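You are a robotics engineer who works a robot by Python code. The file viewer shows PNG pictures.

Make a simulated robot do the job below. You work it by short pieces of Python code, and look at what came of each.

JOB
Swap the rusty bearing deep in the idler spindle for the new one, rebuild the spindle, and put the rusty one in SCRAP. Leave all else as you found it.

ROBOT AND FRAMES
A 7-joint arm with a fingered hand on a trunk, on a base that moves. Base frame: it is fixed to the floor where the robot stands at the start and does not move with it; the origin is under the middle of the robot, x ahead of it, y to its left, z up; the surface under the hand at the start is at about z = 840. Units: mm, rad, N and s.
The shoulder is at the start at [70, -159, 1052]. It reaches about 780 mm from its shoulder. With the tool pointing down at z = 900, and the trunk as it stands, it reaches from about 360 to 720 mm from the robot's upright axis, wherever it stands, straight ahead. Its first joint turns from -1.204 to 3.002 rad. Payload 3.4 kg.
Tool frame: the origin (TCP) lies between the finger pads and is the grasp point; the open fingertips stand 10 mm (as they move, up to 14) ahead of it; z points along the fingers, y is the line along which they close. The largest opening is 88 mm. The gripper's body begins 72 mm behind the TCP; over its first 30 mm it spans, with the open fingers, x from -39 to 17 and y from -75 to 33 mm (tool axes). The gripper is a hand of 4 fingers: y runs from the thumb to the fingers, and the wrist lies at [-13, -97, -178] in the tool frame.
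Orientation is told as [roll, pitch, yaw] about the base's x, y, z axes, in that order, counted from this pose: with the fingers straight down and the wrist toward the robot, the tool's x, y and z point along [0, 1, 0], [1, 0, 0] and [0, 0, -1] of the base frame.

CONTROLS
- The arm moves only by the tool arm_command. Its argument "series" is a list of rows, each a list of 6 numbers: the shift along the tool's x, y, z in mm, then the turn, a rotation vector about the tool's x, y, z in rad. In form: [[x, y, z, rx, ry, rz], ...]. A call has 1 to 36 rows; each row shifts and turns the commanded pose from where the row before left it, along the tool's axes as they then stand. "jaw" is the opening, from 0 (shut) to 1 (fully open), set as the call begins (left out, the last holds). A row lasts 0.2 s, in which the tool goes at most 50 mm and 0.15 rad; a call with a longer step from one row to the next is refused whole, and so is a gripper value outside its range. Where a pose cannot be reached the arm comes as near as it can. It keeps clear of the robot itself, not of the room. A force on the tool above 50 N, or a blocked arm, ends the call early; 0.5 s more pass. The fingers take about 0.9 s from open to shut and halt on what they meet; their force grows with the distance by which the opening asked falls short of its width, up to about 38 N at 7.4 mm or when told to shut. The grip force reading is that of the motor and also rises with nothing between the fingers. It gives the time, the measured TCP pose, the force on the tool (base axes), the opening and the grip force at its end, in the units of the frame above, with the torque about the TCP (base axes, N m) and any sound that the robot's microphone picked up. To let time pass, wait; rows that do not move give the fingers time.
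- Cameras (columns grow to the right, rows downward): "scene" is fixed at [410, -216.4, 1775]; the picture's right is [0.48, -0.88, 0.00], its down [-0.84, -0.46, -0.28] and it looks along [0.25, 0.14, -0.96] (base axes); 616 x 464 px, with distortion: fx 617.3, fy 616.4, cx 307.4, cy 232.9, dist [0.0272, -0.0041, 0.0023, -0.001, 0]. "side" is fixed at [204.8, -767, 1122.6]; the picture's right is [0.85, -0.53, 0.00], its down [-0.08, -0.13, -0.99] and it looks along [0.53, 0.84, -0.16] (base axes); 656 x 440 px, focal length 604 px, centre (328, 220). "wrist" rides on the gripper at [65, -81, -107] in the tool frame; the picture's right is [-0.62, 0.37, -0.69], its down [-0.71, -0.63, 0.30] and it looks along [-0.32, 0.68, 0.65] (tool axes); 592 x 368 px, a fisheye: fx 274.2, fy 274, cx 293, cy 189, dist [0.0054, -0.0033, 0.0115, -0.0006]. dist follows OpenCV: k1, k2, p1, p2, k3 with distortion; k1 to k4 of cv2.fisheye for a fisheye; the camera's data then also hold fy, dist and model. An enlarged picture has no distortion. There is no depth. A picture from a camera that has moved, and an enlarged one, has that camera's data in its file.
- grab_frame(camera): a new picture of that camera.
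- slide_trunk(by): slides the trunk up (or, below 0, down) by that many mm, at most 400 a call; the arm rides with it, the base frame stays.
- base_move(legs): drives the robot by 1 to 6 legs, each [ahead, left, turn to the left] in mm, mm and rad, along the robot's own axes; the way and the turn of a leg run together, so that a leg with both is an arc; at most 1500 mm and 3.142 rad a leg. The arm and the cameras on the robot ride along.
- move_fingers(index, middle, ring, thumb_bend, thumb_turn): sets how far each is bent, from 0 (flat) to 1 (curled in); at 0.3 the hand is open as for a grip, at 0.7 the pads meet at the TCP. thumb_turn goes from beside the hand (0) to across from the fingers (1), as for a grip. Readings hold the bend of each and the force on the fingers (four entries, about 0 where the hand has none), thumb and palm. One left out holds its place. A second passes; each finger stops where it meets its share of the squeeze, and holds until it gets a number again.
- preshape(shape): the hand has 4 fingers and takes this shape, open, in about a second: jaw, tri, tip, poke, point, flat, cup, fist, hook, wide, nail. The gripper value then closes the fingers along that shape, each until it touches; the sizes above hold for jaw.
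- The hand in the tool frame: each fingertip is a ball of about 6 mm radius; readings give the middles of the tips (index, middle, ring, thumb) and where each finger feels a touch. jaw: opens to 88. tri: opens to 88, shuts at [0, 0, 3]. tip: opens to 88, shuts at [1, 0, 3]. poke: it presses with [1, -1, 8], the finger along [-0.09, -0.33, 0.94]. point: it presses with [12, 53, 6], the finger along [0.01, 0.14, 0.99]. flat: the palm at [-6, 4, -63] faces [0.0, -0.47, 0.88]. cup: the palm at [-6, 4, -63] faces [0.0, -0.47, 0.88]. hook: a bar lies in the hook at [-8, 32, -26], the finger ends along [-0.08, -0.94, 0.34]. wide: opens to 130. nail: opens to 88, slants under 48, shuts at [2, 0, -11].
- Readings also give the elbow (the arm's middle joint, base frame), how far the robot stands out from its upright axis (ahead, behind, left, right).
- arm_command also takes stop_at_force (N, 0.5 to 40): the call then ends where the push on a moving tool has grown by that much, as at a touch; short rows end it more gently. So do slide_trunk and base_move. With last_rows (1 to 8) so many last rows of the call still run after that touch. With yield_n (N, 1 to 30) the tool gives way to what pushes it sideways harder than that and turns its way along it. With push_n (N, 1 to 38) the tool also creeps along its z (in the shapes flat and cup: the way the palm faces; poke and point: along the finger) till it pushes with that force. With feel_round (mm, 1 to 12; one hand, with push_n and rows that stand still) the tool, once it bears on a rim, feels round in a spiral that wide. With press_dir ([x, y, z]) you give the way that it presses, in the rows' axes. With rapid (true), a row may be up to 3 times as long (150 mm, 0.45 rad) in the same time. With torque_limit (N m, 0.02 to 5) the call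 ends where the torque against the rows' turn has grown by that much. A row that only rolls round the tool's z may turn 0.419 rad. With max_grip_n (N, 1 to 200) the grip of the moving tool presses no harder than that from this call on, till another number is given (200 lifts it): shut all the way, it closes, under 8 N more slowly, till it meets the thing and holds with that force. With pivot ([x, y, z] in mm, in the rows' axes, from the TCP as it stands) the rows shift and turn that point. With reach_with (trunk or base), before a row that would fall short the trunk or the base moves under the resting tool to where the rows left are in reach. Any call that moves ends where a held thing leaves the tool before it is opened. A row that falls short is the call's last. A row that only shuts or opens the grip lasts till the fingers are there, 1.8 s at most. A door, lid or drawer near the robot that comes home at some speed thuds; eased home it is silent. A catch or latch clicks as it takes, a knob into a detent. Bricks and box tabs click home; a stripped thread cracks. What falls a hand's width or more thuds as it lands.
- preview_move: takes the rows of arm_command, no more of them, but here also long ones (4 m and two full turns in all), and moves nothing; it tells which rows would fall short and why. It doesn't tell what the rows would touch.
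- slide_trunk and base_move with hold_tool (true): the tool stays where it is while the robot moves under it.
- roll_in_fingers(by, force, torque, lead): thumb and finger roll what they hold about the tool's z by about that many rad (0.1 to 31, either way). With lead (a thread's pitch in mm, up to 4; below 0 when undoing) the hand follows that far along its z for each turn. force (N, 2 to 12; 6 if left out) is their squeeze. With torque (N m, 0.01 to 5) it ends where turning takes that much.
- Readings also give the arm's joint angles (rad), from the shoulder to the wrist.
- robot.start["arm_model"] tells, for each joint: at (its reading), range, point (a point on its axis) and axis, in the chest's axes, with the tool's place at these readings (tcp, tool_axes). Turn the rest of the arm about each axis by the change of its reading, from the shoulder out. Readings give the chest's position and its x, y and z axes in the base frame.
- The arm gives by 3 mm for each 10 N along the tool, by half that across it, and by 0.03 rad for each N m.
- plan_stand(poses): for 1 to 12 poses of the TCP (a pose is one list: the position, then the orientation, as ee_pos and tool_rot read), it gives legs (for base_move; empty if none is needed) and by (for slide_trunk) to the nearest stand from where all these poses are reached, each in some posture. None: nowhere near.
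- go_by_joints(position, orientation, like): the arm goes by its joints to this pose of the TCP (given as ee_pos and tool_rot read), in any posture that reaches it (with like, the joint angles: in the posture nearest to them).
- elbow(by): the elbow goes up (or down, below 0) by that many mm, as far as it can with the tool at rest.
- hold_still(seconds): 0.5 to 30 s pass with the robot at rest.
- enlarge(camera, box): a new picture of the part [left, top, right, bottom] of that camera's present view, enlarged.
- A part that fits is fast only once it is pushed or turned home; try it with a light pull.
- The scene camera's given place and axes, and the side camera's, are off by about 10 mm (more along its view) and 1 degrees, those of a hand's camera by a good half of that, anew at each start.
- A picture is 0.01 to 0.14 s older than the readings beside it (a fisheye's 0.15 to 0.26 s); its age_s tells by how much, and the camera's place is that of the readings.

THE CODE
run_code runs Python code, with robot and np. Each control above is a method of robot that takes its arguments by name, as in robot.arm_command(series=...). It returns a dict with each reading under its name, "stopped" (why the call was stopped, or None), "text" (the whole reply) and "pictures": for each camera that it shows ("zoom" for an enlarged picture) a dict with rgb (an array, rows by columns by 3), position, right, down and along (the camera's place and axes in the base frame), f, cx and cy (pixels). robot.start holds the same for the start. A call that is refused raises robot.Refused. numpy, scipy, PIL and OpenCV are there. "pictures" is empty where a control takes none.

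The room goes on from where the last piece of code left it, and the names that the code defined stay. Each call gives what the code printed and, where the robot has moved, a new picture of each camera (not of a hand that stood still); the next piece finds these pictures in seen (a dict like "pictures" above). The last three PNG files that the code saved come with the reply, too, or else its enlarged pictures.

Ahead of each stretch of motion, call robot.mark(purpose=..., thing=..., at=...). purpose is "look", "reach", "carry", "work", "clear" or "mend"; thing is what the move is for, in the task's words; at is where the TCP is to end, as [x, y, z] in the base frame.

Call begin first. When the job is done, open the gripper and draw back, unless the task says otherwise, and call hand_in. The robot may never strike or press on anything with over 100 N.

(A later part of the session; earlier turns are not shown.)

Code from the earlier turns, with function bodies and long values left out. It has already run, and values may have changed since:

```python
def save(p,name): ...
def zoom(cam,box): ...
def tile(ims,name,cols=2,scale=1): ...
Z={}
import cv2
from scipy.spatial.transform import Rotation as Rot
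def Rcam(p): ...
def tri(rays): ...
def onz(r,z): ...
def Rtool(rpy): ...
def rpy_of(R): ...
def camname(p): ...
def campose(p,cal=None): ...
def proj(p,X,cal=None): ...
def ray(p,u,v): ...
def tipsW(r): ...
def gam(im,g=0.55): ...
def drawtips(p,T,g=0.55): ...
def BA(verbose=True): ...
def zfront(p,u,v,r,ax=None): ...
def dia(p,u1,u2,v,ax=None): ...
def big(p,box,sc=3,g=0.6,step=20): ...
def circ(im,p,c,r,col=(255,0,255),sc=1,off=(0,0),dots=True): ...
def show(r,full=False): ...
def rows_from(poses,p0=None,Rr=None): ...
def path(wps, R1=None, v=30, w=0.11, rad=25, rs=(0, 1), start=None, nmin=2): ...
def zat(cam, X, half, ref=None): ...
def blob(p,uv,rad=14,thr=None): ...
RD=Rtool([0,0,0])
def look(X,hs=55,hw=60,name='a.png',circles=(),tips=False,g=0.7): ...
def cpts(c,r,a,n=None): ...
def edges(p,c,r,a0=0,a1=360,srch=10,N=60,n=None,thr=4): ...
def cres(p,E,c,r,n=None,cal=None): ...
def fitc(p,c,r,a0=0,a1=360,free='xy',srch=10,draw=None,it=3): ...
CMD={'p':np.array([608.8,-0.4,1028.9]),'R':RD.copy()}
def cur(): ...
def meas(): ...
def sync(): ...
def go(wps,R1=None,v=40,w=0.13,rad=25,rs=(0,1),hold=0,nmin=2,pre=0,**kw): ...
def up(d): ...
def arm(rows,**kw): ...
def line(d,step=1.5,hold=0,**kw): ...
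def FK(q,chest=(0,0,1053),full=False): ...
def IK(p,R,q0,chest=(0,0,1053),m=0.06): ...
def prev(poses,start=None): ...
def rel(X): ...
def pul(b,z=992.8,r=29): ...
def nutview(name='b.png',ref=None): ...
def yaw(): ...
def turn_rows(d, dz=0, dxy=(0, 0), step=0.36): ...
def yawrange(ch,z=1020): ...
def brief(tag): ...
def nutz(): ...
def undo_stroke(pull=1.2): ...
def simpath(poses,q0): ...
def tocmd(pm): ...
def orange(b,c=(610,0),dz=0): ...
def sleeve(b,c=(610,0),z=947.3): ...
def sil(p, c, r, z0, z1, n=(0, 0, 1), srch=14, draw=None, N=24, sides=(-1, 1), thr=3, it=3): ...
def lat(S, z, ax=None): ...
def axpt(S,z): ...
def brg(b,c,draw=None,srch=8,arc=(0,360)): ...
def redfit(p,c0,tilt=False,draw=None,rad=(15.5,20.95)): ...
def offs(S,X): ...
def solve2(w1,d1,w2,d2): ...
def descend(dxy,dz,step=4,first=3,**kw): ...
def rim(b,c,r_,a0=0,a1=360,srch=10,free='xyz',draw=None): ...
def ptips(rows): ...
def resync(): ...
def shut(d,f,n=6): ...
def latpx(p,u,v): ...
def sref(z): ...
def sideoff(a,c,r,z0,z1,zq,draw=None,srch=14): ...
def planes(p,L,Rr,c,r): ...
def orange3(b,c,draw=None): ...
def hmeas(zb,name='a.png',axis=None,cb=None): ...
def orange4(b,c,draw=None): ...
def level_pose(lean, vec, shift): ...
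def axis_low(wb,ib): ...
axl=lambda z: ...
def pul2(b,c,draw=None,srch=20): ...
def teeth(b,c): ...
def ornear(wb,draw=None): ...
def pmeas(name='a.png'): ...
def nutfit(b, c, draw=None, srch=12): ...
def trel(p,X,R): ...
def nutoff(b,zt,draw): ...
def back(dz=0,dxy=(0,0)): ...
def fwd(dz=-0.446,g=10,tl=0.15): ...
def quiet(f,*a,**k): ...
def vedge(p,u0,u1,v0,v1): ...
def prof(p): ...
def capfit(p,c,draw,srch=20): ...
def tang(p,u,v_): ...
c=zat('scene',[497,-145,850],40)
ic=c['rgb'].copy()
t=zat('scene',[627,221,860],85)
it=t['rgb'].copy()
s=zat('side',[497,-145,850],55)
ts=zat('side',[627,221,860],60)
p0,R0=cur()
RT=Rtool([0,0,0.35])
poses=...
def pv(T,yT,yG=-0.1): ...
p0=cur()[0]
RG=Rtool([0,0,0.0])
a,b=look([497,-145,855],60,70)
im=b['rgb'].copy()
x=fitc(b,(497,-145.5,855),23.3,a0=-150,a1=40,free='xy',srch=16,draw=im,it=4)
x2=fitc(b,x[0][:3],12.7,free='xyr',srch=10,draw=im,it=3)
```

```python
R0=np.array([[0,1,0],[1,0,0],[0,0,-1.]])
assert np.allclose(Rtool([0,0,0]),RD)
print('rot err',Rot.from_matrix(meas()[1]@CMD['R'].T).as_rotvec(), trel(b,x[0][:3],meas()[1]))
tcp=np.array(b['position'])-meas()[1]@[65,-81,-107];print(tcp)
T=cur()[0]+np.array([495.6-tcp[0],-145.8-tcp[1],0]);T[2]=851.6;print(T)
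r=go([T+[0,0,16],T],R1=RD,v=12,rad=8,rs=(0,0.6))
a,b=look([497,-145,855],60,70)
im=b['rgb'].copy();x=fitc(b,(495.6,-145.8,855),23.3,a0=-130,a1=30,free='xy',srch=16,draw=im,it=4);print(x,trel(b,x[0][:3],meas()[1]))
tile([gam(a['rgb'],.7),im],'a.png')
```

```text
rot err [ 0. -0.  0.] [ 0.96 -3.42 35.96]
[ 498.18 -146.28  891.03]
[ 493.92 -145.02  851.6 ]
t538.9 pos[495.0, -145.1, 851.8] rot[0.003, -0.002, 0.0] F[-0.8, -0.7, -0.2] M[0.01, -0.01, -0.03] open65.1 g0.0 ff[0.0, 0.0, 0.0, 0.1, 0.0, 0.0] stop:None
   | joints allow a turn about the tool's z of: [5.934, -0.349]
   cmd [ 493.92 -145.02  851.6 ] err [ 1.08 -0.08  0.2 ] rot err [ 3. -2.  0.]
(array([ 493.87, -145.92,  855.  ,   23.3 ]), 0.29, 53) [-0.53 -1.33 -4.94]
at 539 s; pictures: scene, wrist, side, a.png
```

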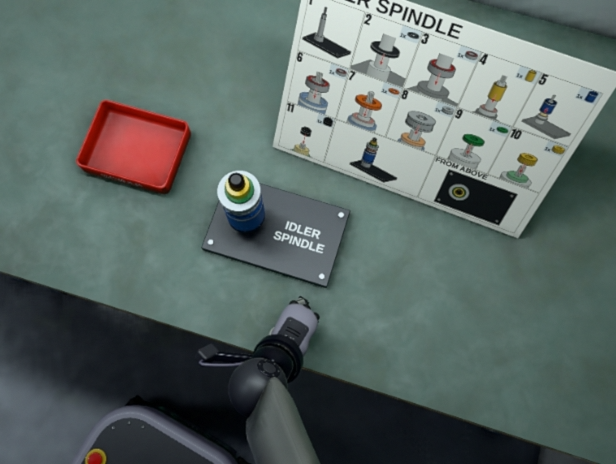

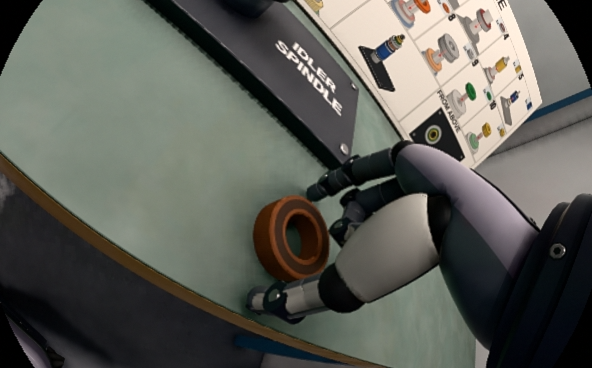

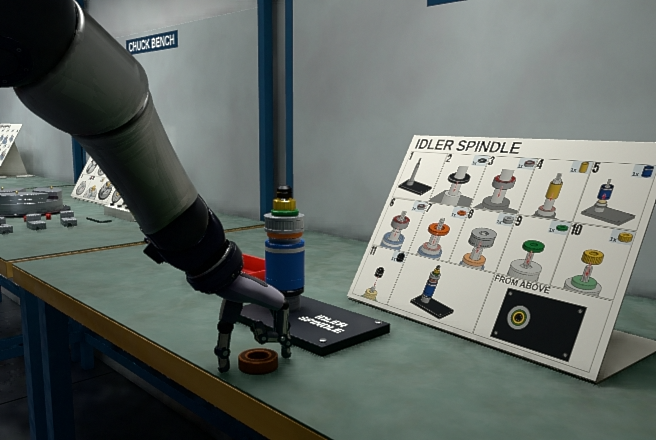

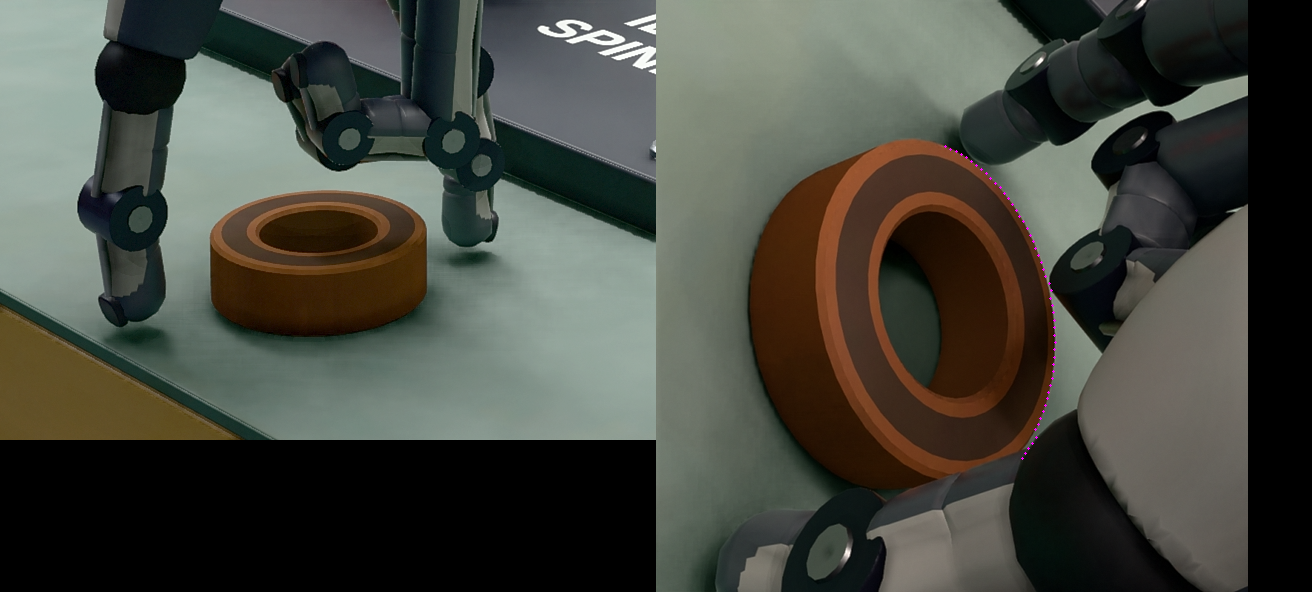

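```python
r=shut([0.0,-1.4,0.0],14)
a,b=look([497,-145,855],60,70)
RT=Rtool([0,0,0.42])
p1=cur()[0]
WP=[p1+[-3,3,85],[468,-10,945],[515,175,950],[628,202,945],[628,202,905]]
ps=path(WP,RT,v=36,rad=[45,80,80,28],rs=(0.1,0.85));print(len(ps))
print(robot.preview_move(series=rows_from(ps+[(np.array([628,202,852.]),RT)]))['text'])
print(min(np.linalg.norm(q[:2]-[610,0]) for q,_ in ps))
```

```text
t540.9 pos[494.6, -145.2, 851.5] rot[0.003, -0.002, 0.0] F[-0.5, -0.5, 0.5] M[0.03, 0.04, -0.01] open40.1 g13.8 ff[13.0, 0.0, 0.1, 0.0, 12.7, 0.0] stop:None
   | mean force: [-0.08, -0.06, 0.09]
   | touch: [[0.7, 24.4, 3.0], -, -, [-0.1, -22.2, 3.4]]
   | joints allow a turn about the tool's z of: [5.934, -0.349]
   cmd [ 493.92 -146.42  851.6 ] err [ 0.68  1.22 -0.1 ] rot err [ 3. -2.  0.]
21
every row is in reach
fingertips at the last pose, as now bent (base frame): [[653.0, 213.0, 850.0], [629.0, 194.0, 899.0], [632.0, 180.0, 904.0], [604.0, 191.0, 850.0]]
133.57413385881262
at 541 s; pictures: scene, wrist, side, a.png
```

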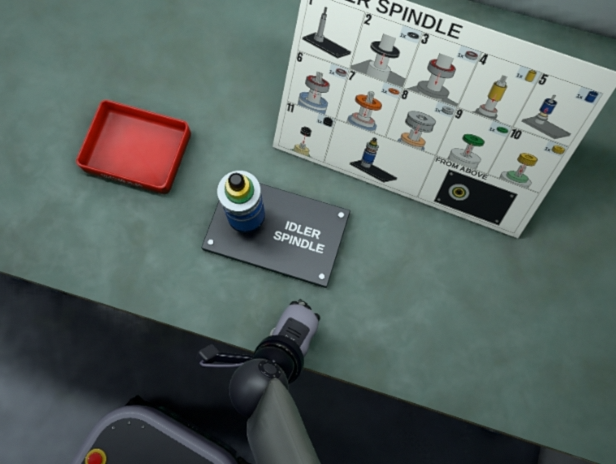

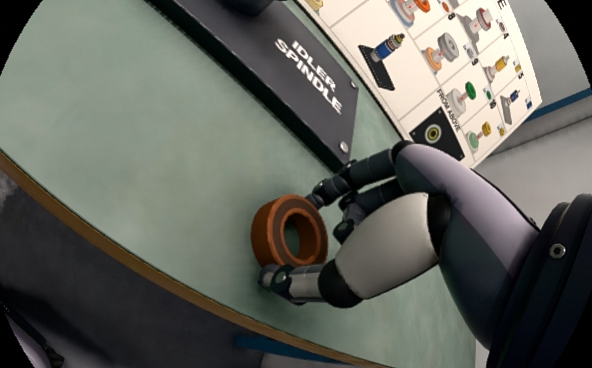

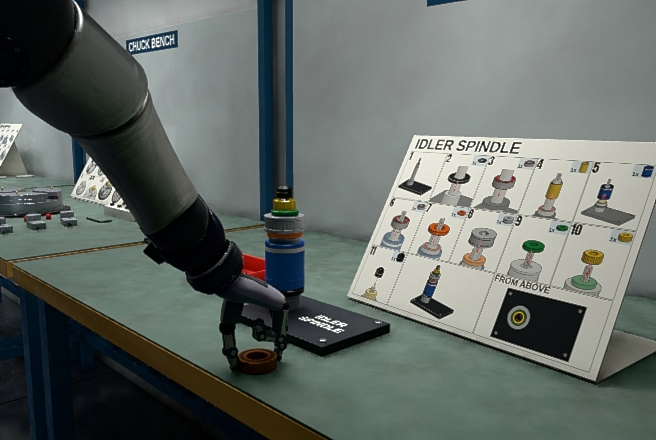

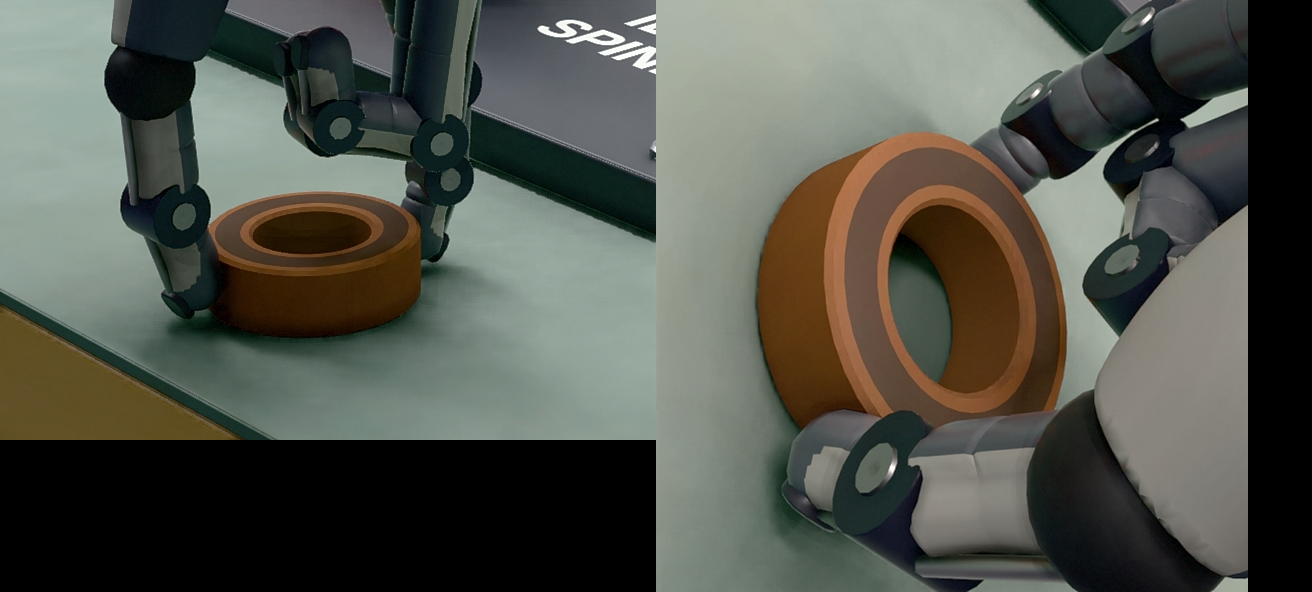

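```python
robot.mark(purpose="carry",thing="rusty bearing",at=[629,202,854])
r=go(WP,R1=RT,v=32,rad=[45,80,80,28],rs=(0.1,0.85))
a,b=look([629,205,875],60,130)
c=zat('scene',[627,221,870],85)
im=b['rgb'].copy()
for q in [(667,304),(700,165),(587,136),(554,280),(627,221)]:
    u,v=proj(b,np.array([*q,875.]));cv2.circle(im,(int(u),int(v)),3,(0,255,0),-1)
circ(im,b,[*meas()[0][:2],843],23.5);circ(im,b,[*meas()[0][:2],875],47)
tile([gam(a['rgb'],.7),im,c['rgb']],'a.png')
```

```text
t546.2 pos[629.2, 200.8, 905.6] rot[-0.001, -0.002, 0.42] F[-0.9, -0.2, -1.3] M[-0.04, -0.02, -0.01] open39.7 g14.4 ff[12.9, 0.0, 0.0, 0.2, 12.9, 0.0] stop:None
   | touch: [[-0.1, 24.2, 3.9], -, -, [-0.1, -23.1, 2.1]]
   | joints allow a turn about the tool's z of: [0.175, -0.175]
   cmd [628. 202. 905.] err [ 1.2 -1.2  0.6] rot err [-0.1 -2.2 -0. ]
at 546 s; pictures: scene, wrist, side, a.png
```

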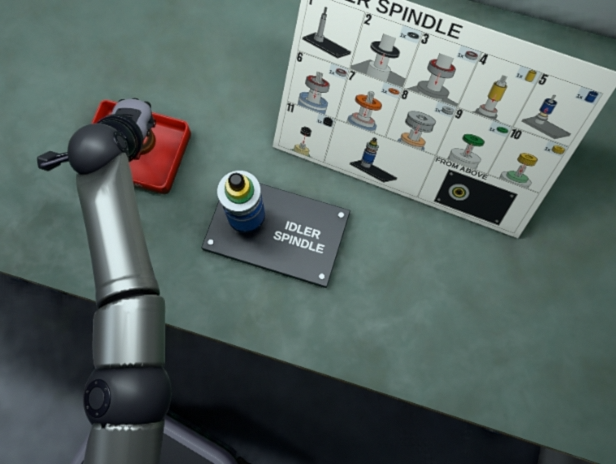

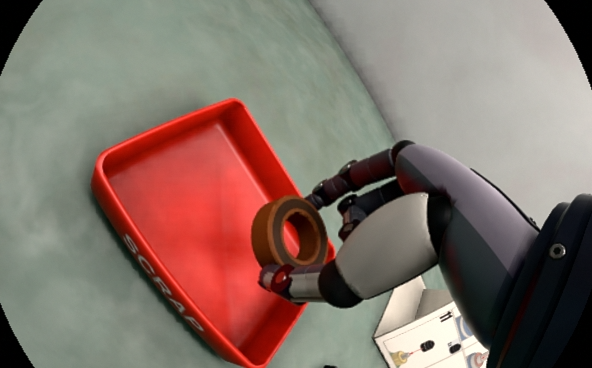

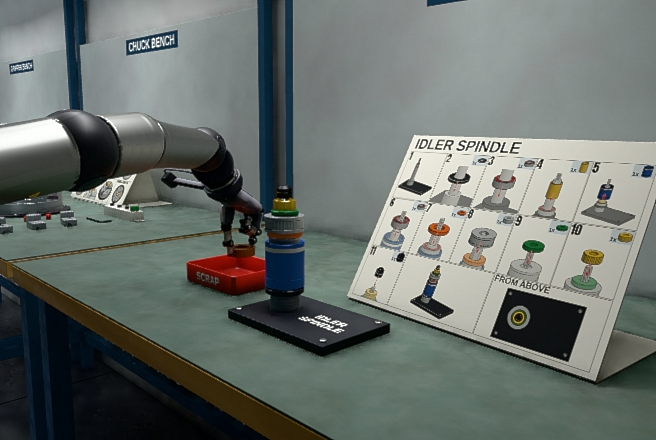

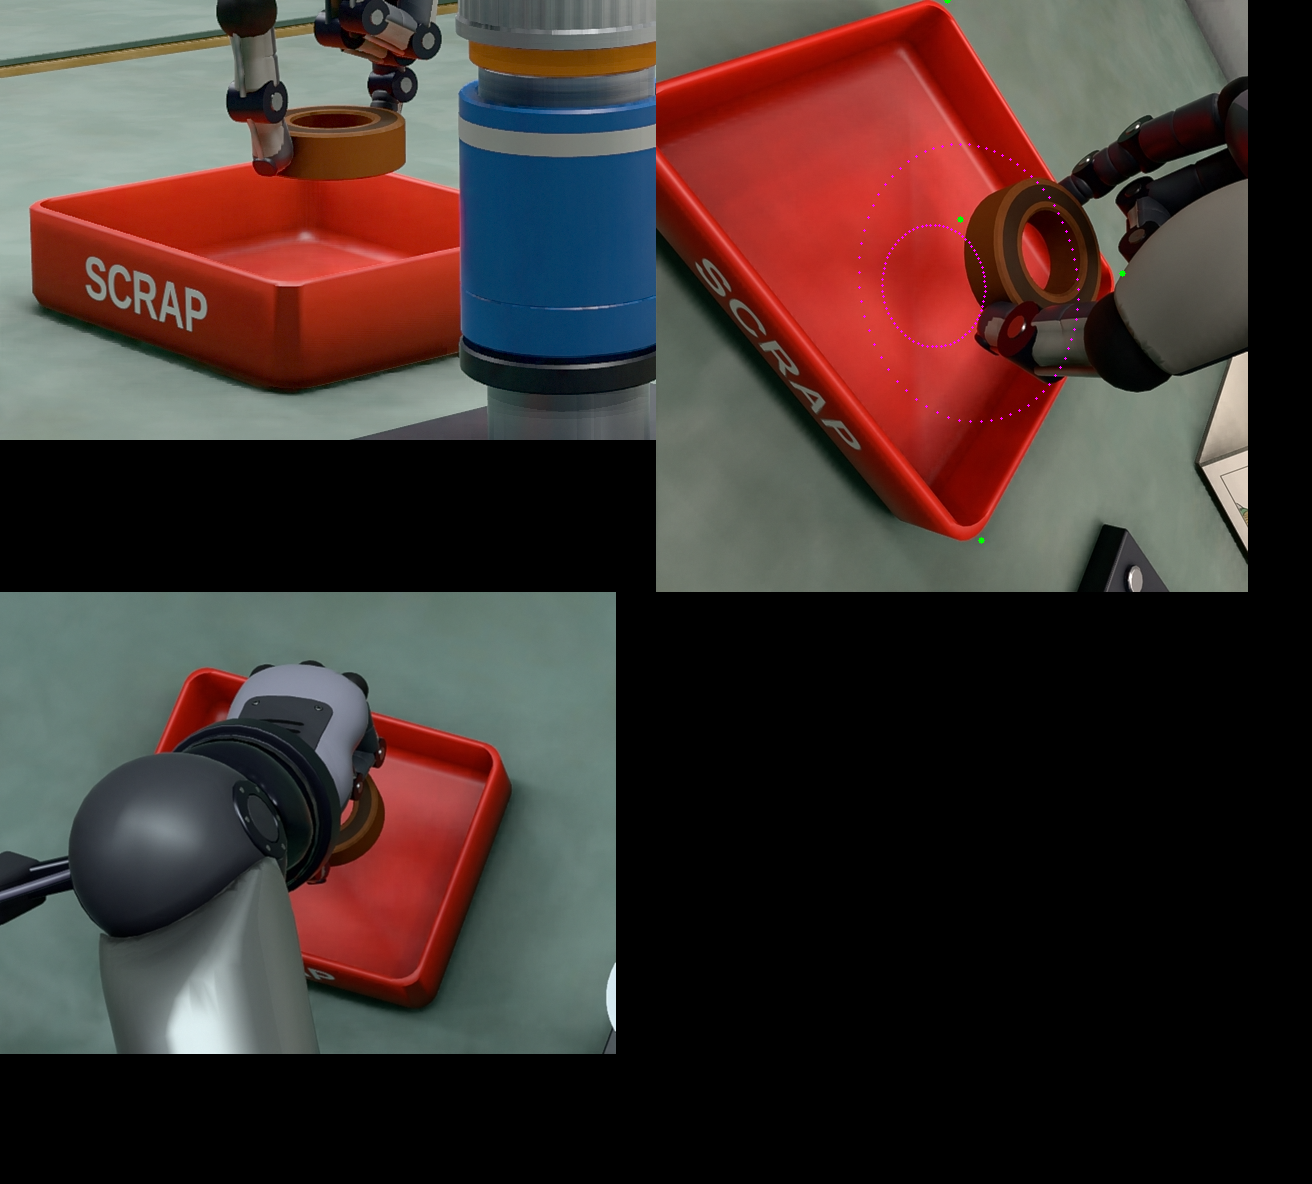

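```python
p1,Rr=cur()
zs=list(np.arange(5,41,5))+list(np.arange(43,56.1,1.6))
rows=rows_from([(p1+[0.5*min(1,z/20),0,-z],Rr) for z in zs])
print(robot.preview_move(series=rows)['text'].split('\n')[0])
r=arm(rows,stop_at_force=3)
a,b=look([629,205,855],60,100)
```

```text
every row is in reach
t550.0 pos[630.3, 201.8, 855.2] rot[-0.001, -0.002, 0.42] F[0.7, -0.1, 1.0] M[0.02, 0.01, 0.01] open39.7 g14.4 ff[13.5, 0.0, 0.1, 0.0, 12.9, 0.0] stop:stopped in row 17: the force on the tool changed by as much as was asked; the commanded pose now lies on the row's line, as far along as the tool got
   | touch: [[-0.2, 24.3, 2.9], -, -, [-0.5, -23.0, 1.9]]
   | joints allow a turn about the tool's z of: [0.175, -0.175]
   | stopped in row 17: the force on the tool changed by as much as was asked; the commanded pose now lies on the row's line, as far along as the tool got
   cmd (on line) [628.5 202.  855.2] off 1.8
at 550 s; pictures: scene, wrist, side, a.png
```

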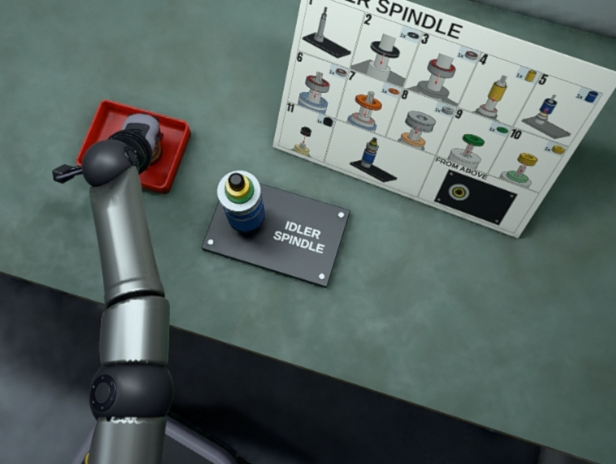

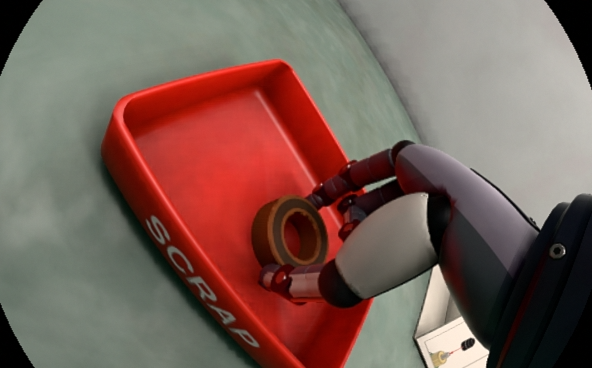

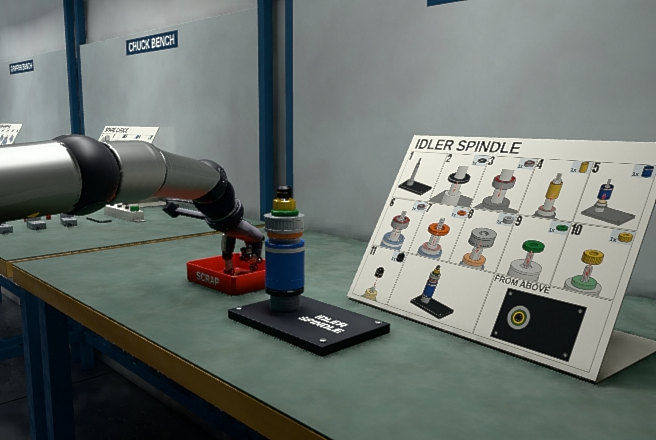

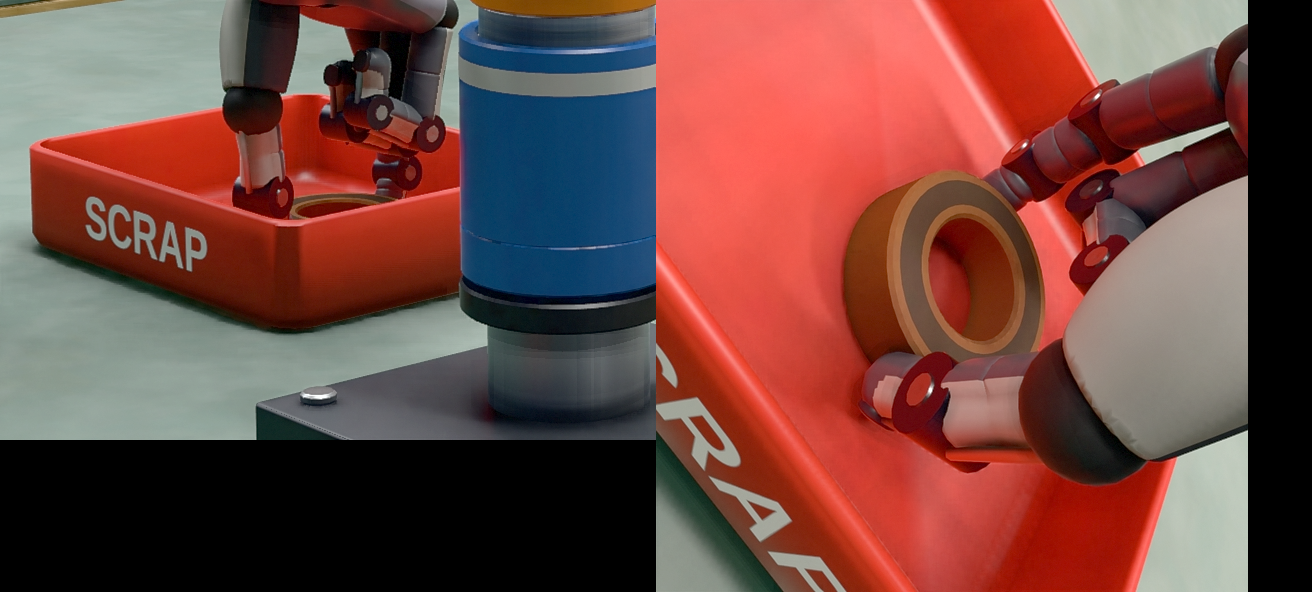

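```python
robot.mark(purpose="clear",thing="rusty bearing",at=[490,130,1000])
r=arm([[0]*6],jaw=0.63)
assert r['finger forces'][0]<1 and r['finger forces'][4]<1
p1=cur()[0]
r=go([p1+[0,0,52]],v=18)
RE=Rtool([0,0,0.25])
ps=path([p1+[-10,-4,105],[490,130,1000]],RE,v=36,rad=40)
print(robot.preview_move(series=rows_from(ps))['text'].split('\n')[0])
r=arm(rows_from(ps),jaw=1.0)
n1=zoom('side',[235,178,345,252]);n2=zoom('side',[235,245,345,319])
tile([gam(Z['s_top']['rgb'],.7),gam(n1['rgb'],.7),gam(Z['s_mid']['rgb'],.7),gam(n2['rgb'],.7)],'a.png')
t=zat('scene',[627,221,860],85);c=zat('scene',[615,-50,880],110)
tile([t['rgb'],c['rgb'],robot.start['pictures']['scene']['rgb'],robot.grab_frame(camera='scene')['pictures']['scene']['rgb']],'b.png')
```

```text
t552.0 pos[629.4, 201.2, 855.6] rot[0.001, -0.004, 0.42] F[-0.6, -0.3, -0.1] M[-0.01, 0.05, 0.0] open56.5 g0.0 ff[0.0, 0.0, 0.1, 0.0, 0.0, 0.1] stop:None
   | mean force: [0.1, 0.19, 0.14]
   | joints allow a turn about the tool's z of: [0.175, -0.175]
   cmd [628.5 202.  855.2] err [ 0.9 -0.8  0.4] rot err [ 2.5 -3.2  0. ]
t553.3 pos[630.6, 201.8, 907.9] rot[-0.001, -0.004, 0.42] F[0.5, 0.1, -0.5] M[0.01, 0.0, -0.02] open56.5 g0.0 ff[0.1, 0.0, 0.0, 0.0, 0.1, 0.0] stop:None
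   | joints allow a turn about the tool's z of: [0.175, -0.175]
   cmd [628.5 202.  907.2] err [ 2.1 -0.2  0.7] rot err [ 0.7 -4.1 -0. ]
every row is in reach
t555.4 pos[490.2, 129.0, 1000.4] rot[-0.001, -0.006, 0.252] F[0.2, -0.8, 0.7] M[0.02, -0.01, 0.01] open77.7 g0.1 ff[0.0, 0.0, 0.0, 0.1, 0.0, 0.0] stop:None
   | joints allow a turn about the tool's z of: [0.873, -0.698]
   cmd [ 490.  130. 1000.] err [ 0.2 -1.   0.4] rot err [ 0.5 -6.1  2. ]
at 558 s; pictures: scene, wrist, side, a.png, b.png
```

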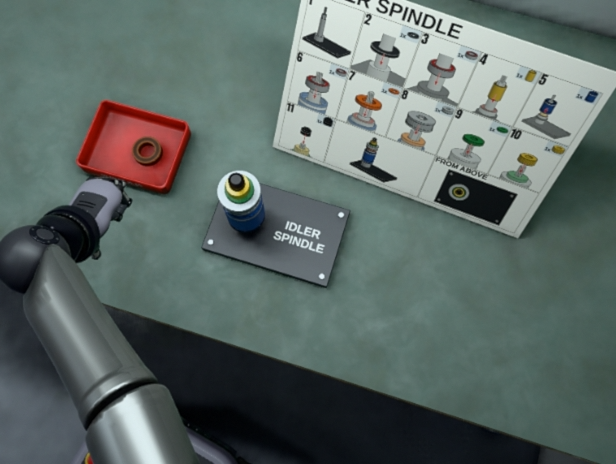

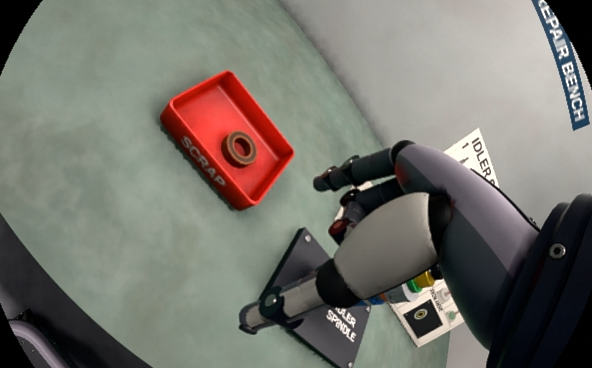

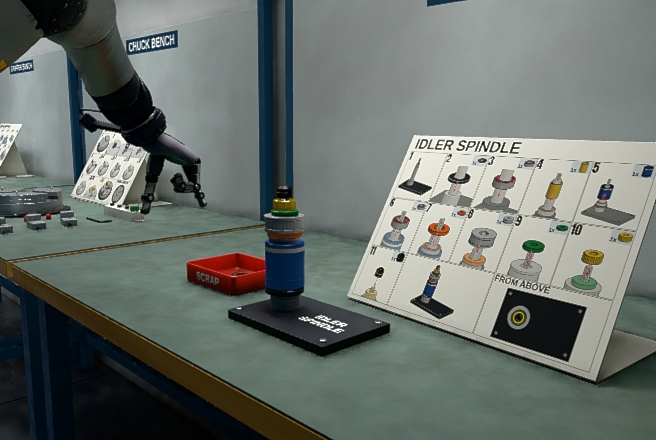

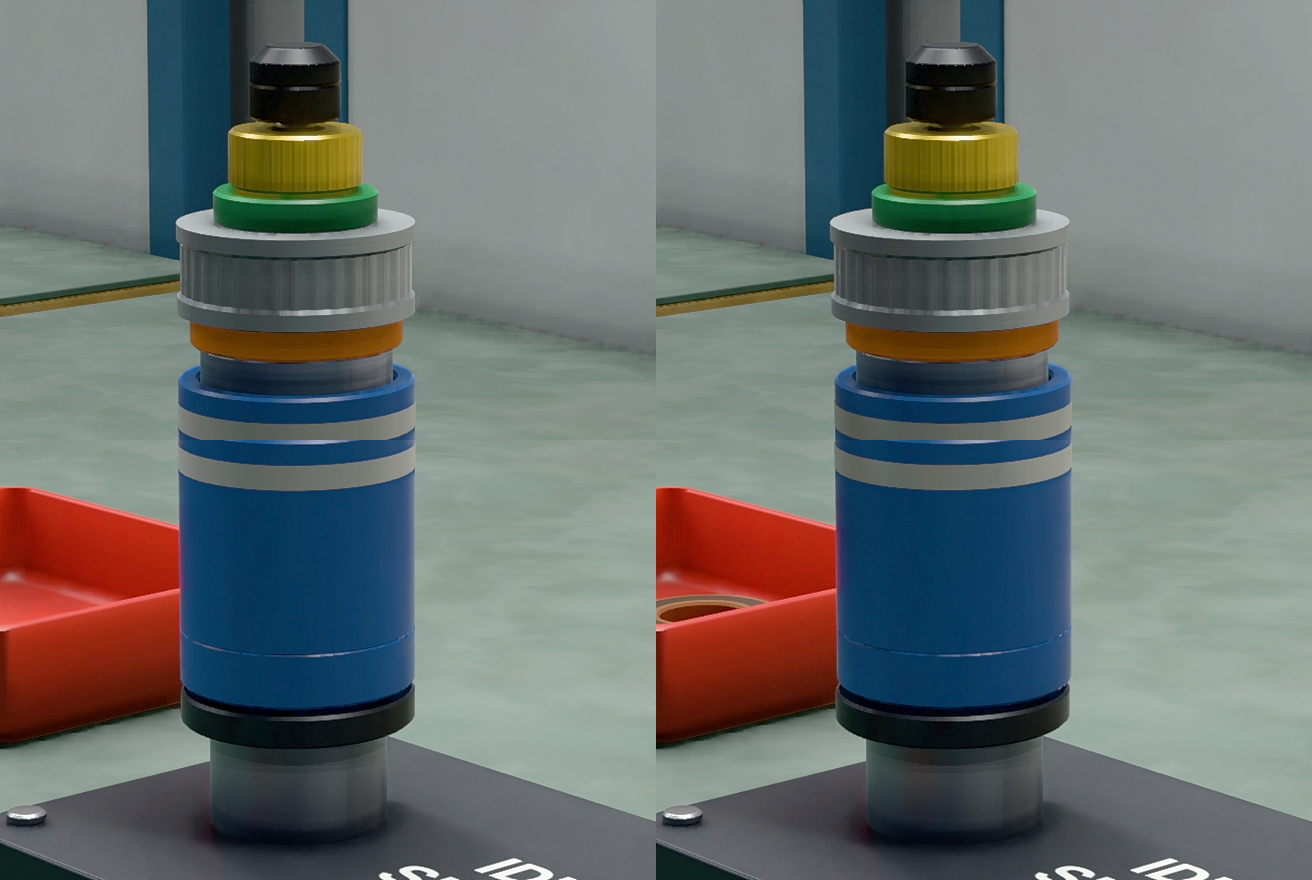

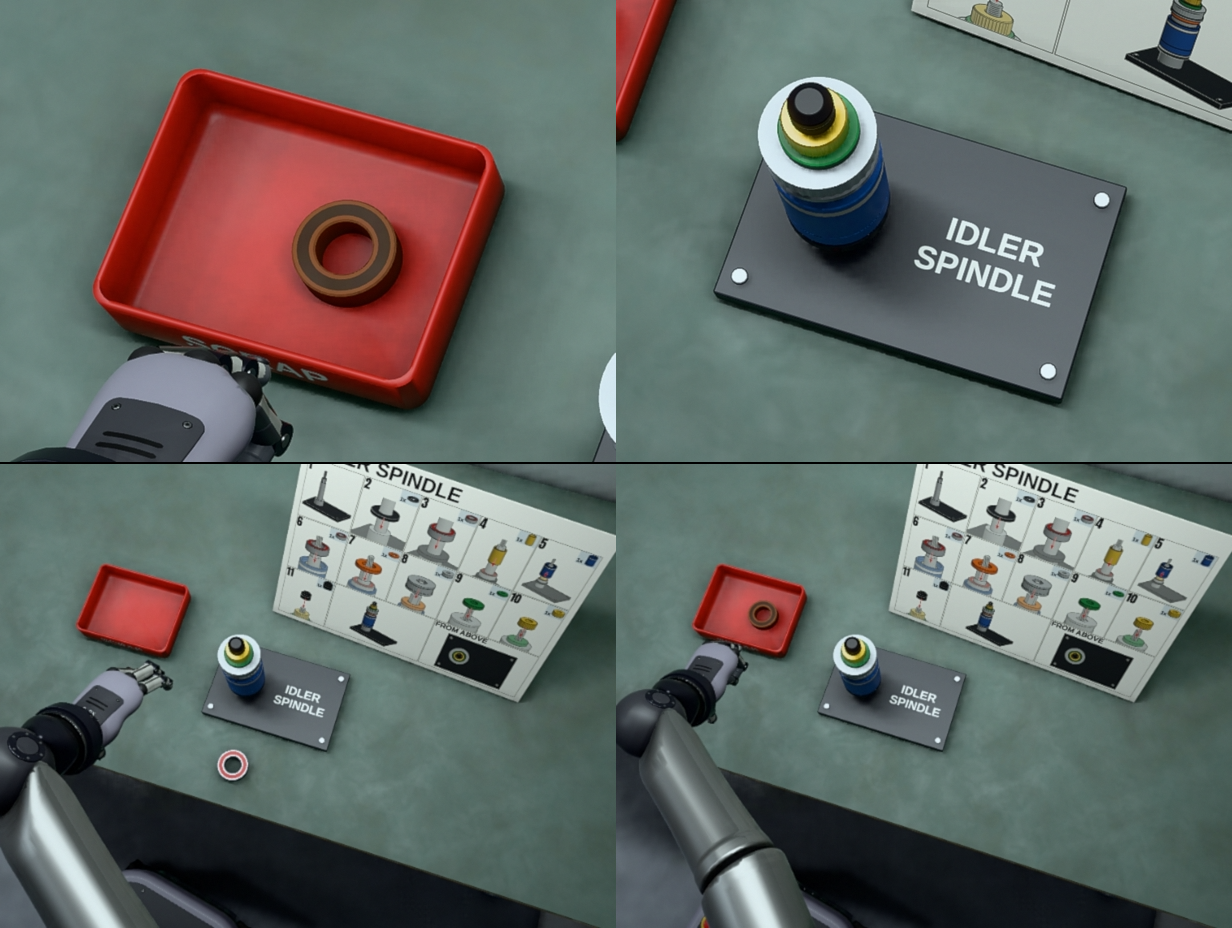

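Request:
hand_in()

```text
Handed in.
```

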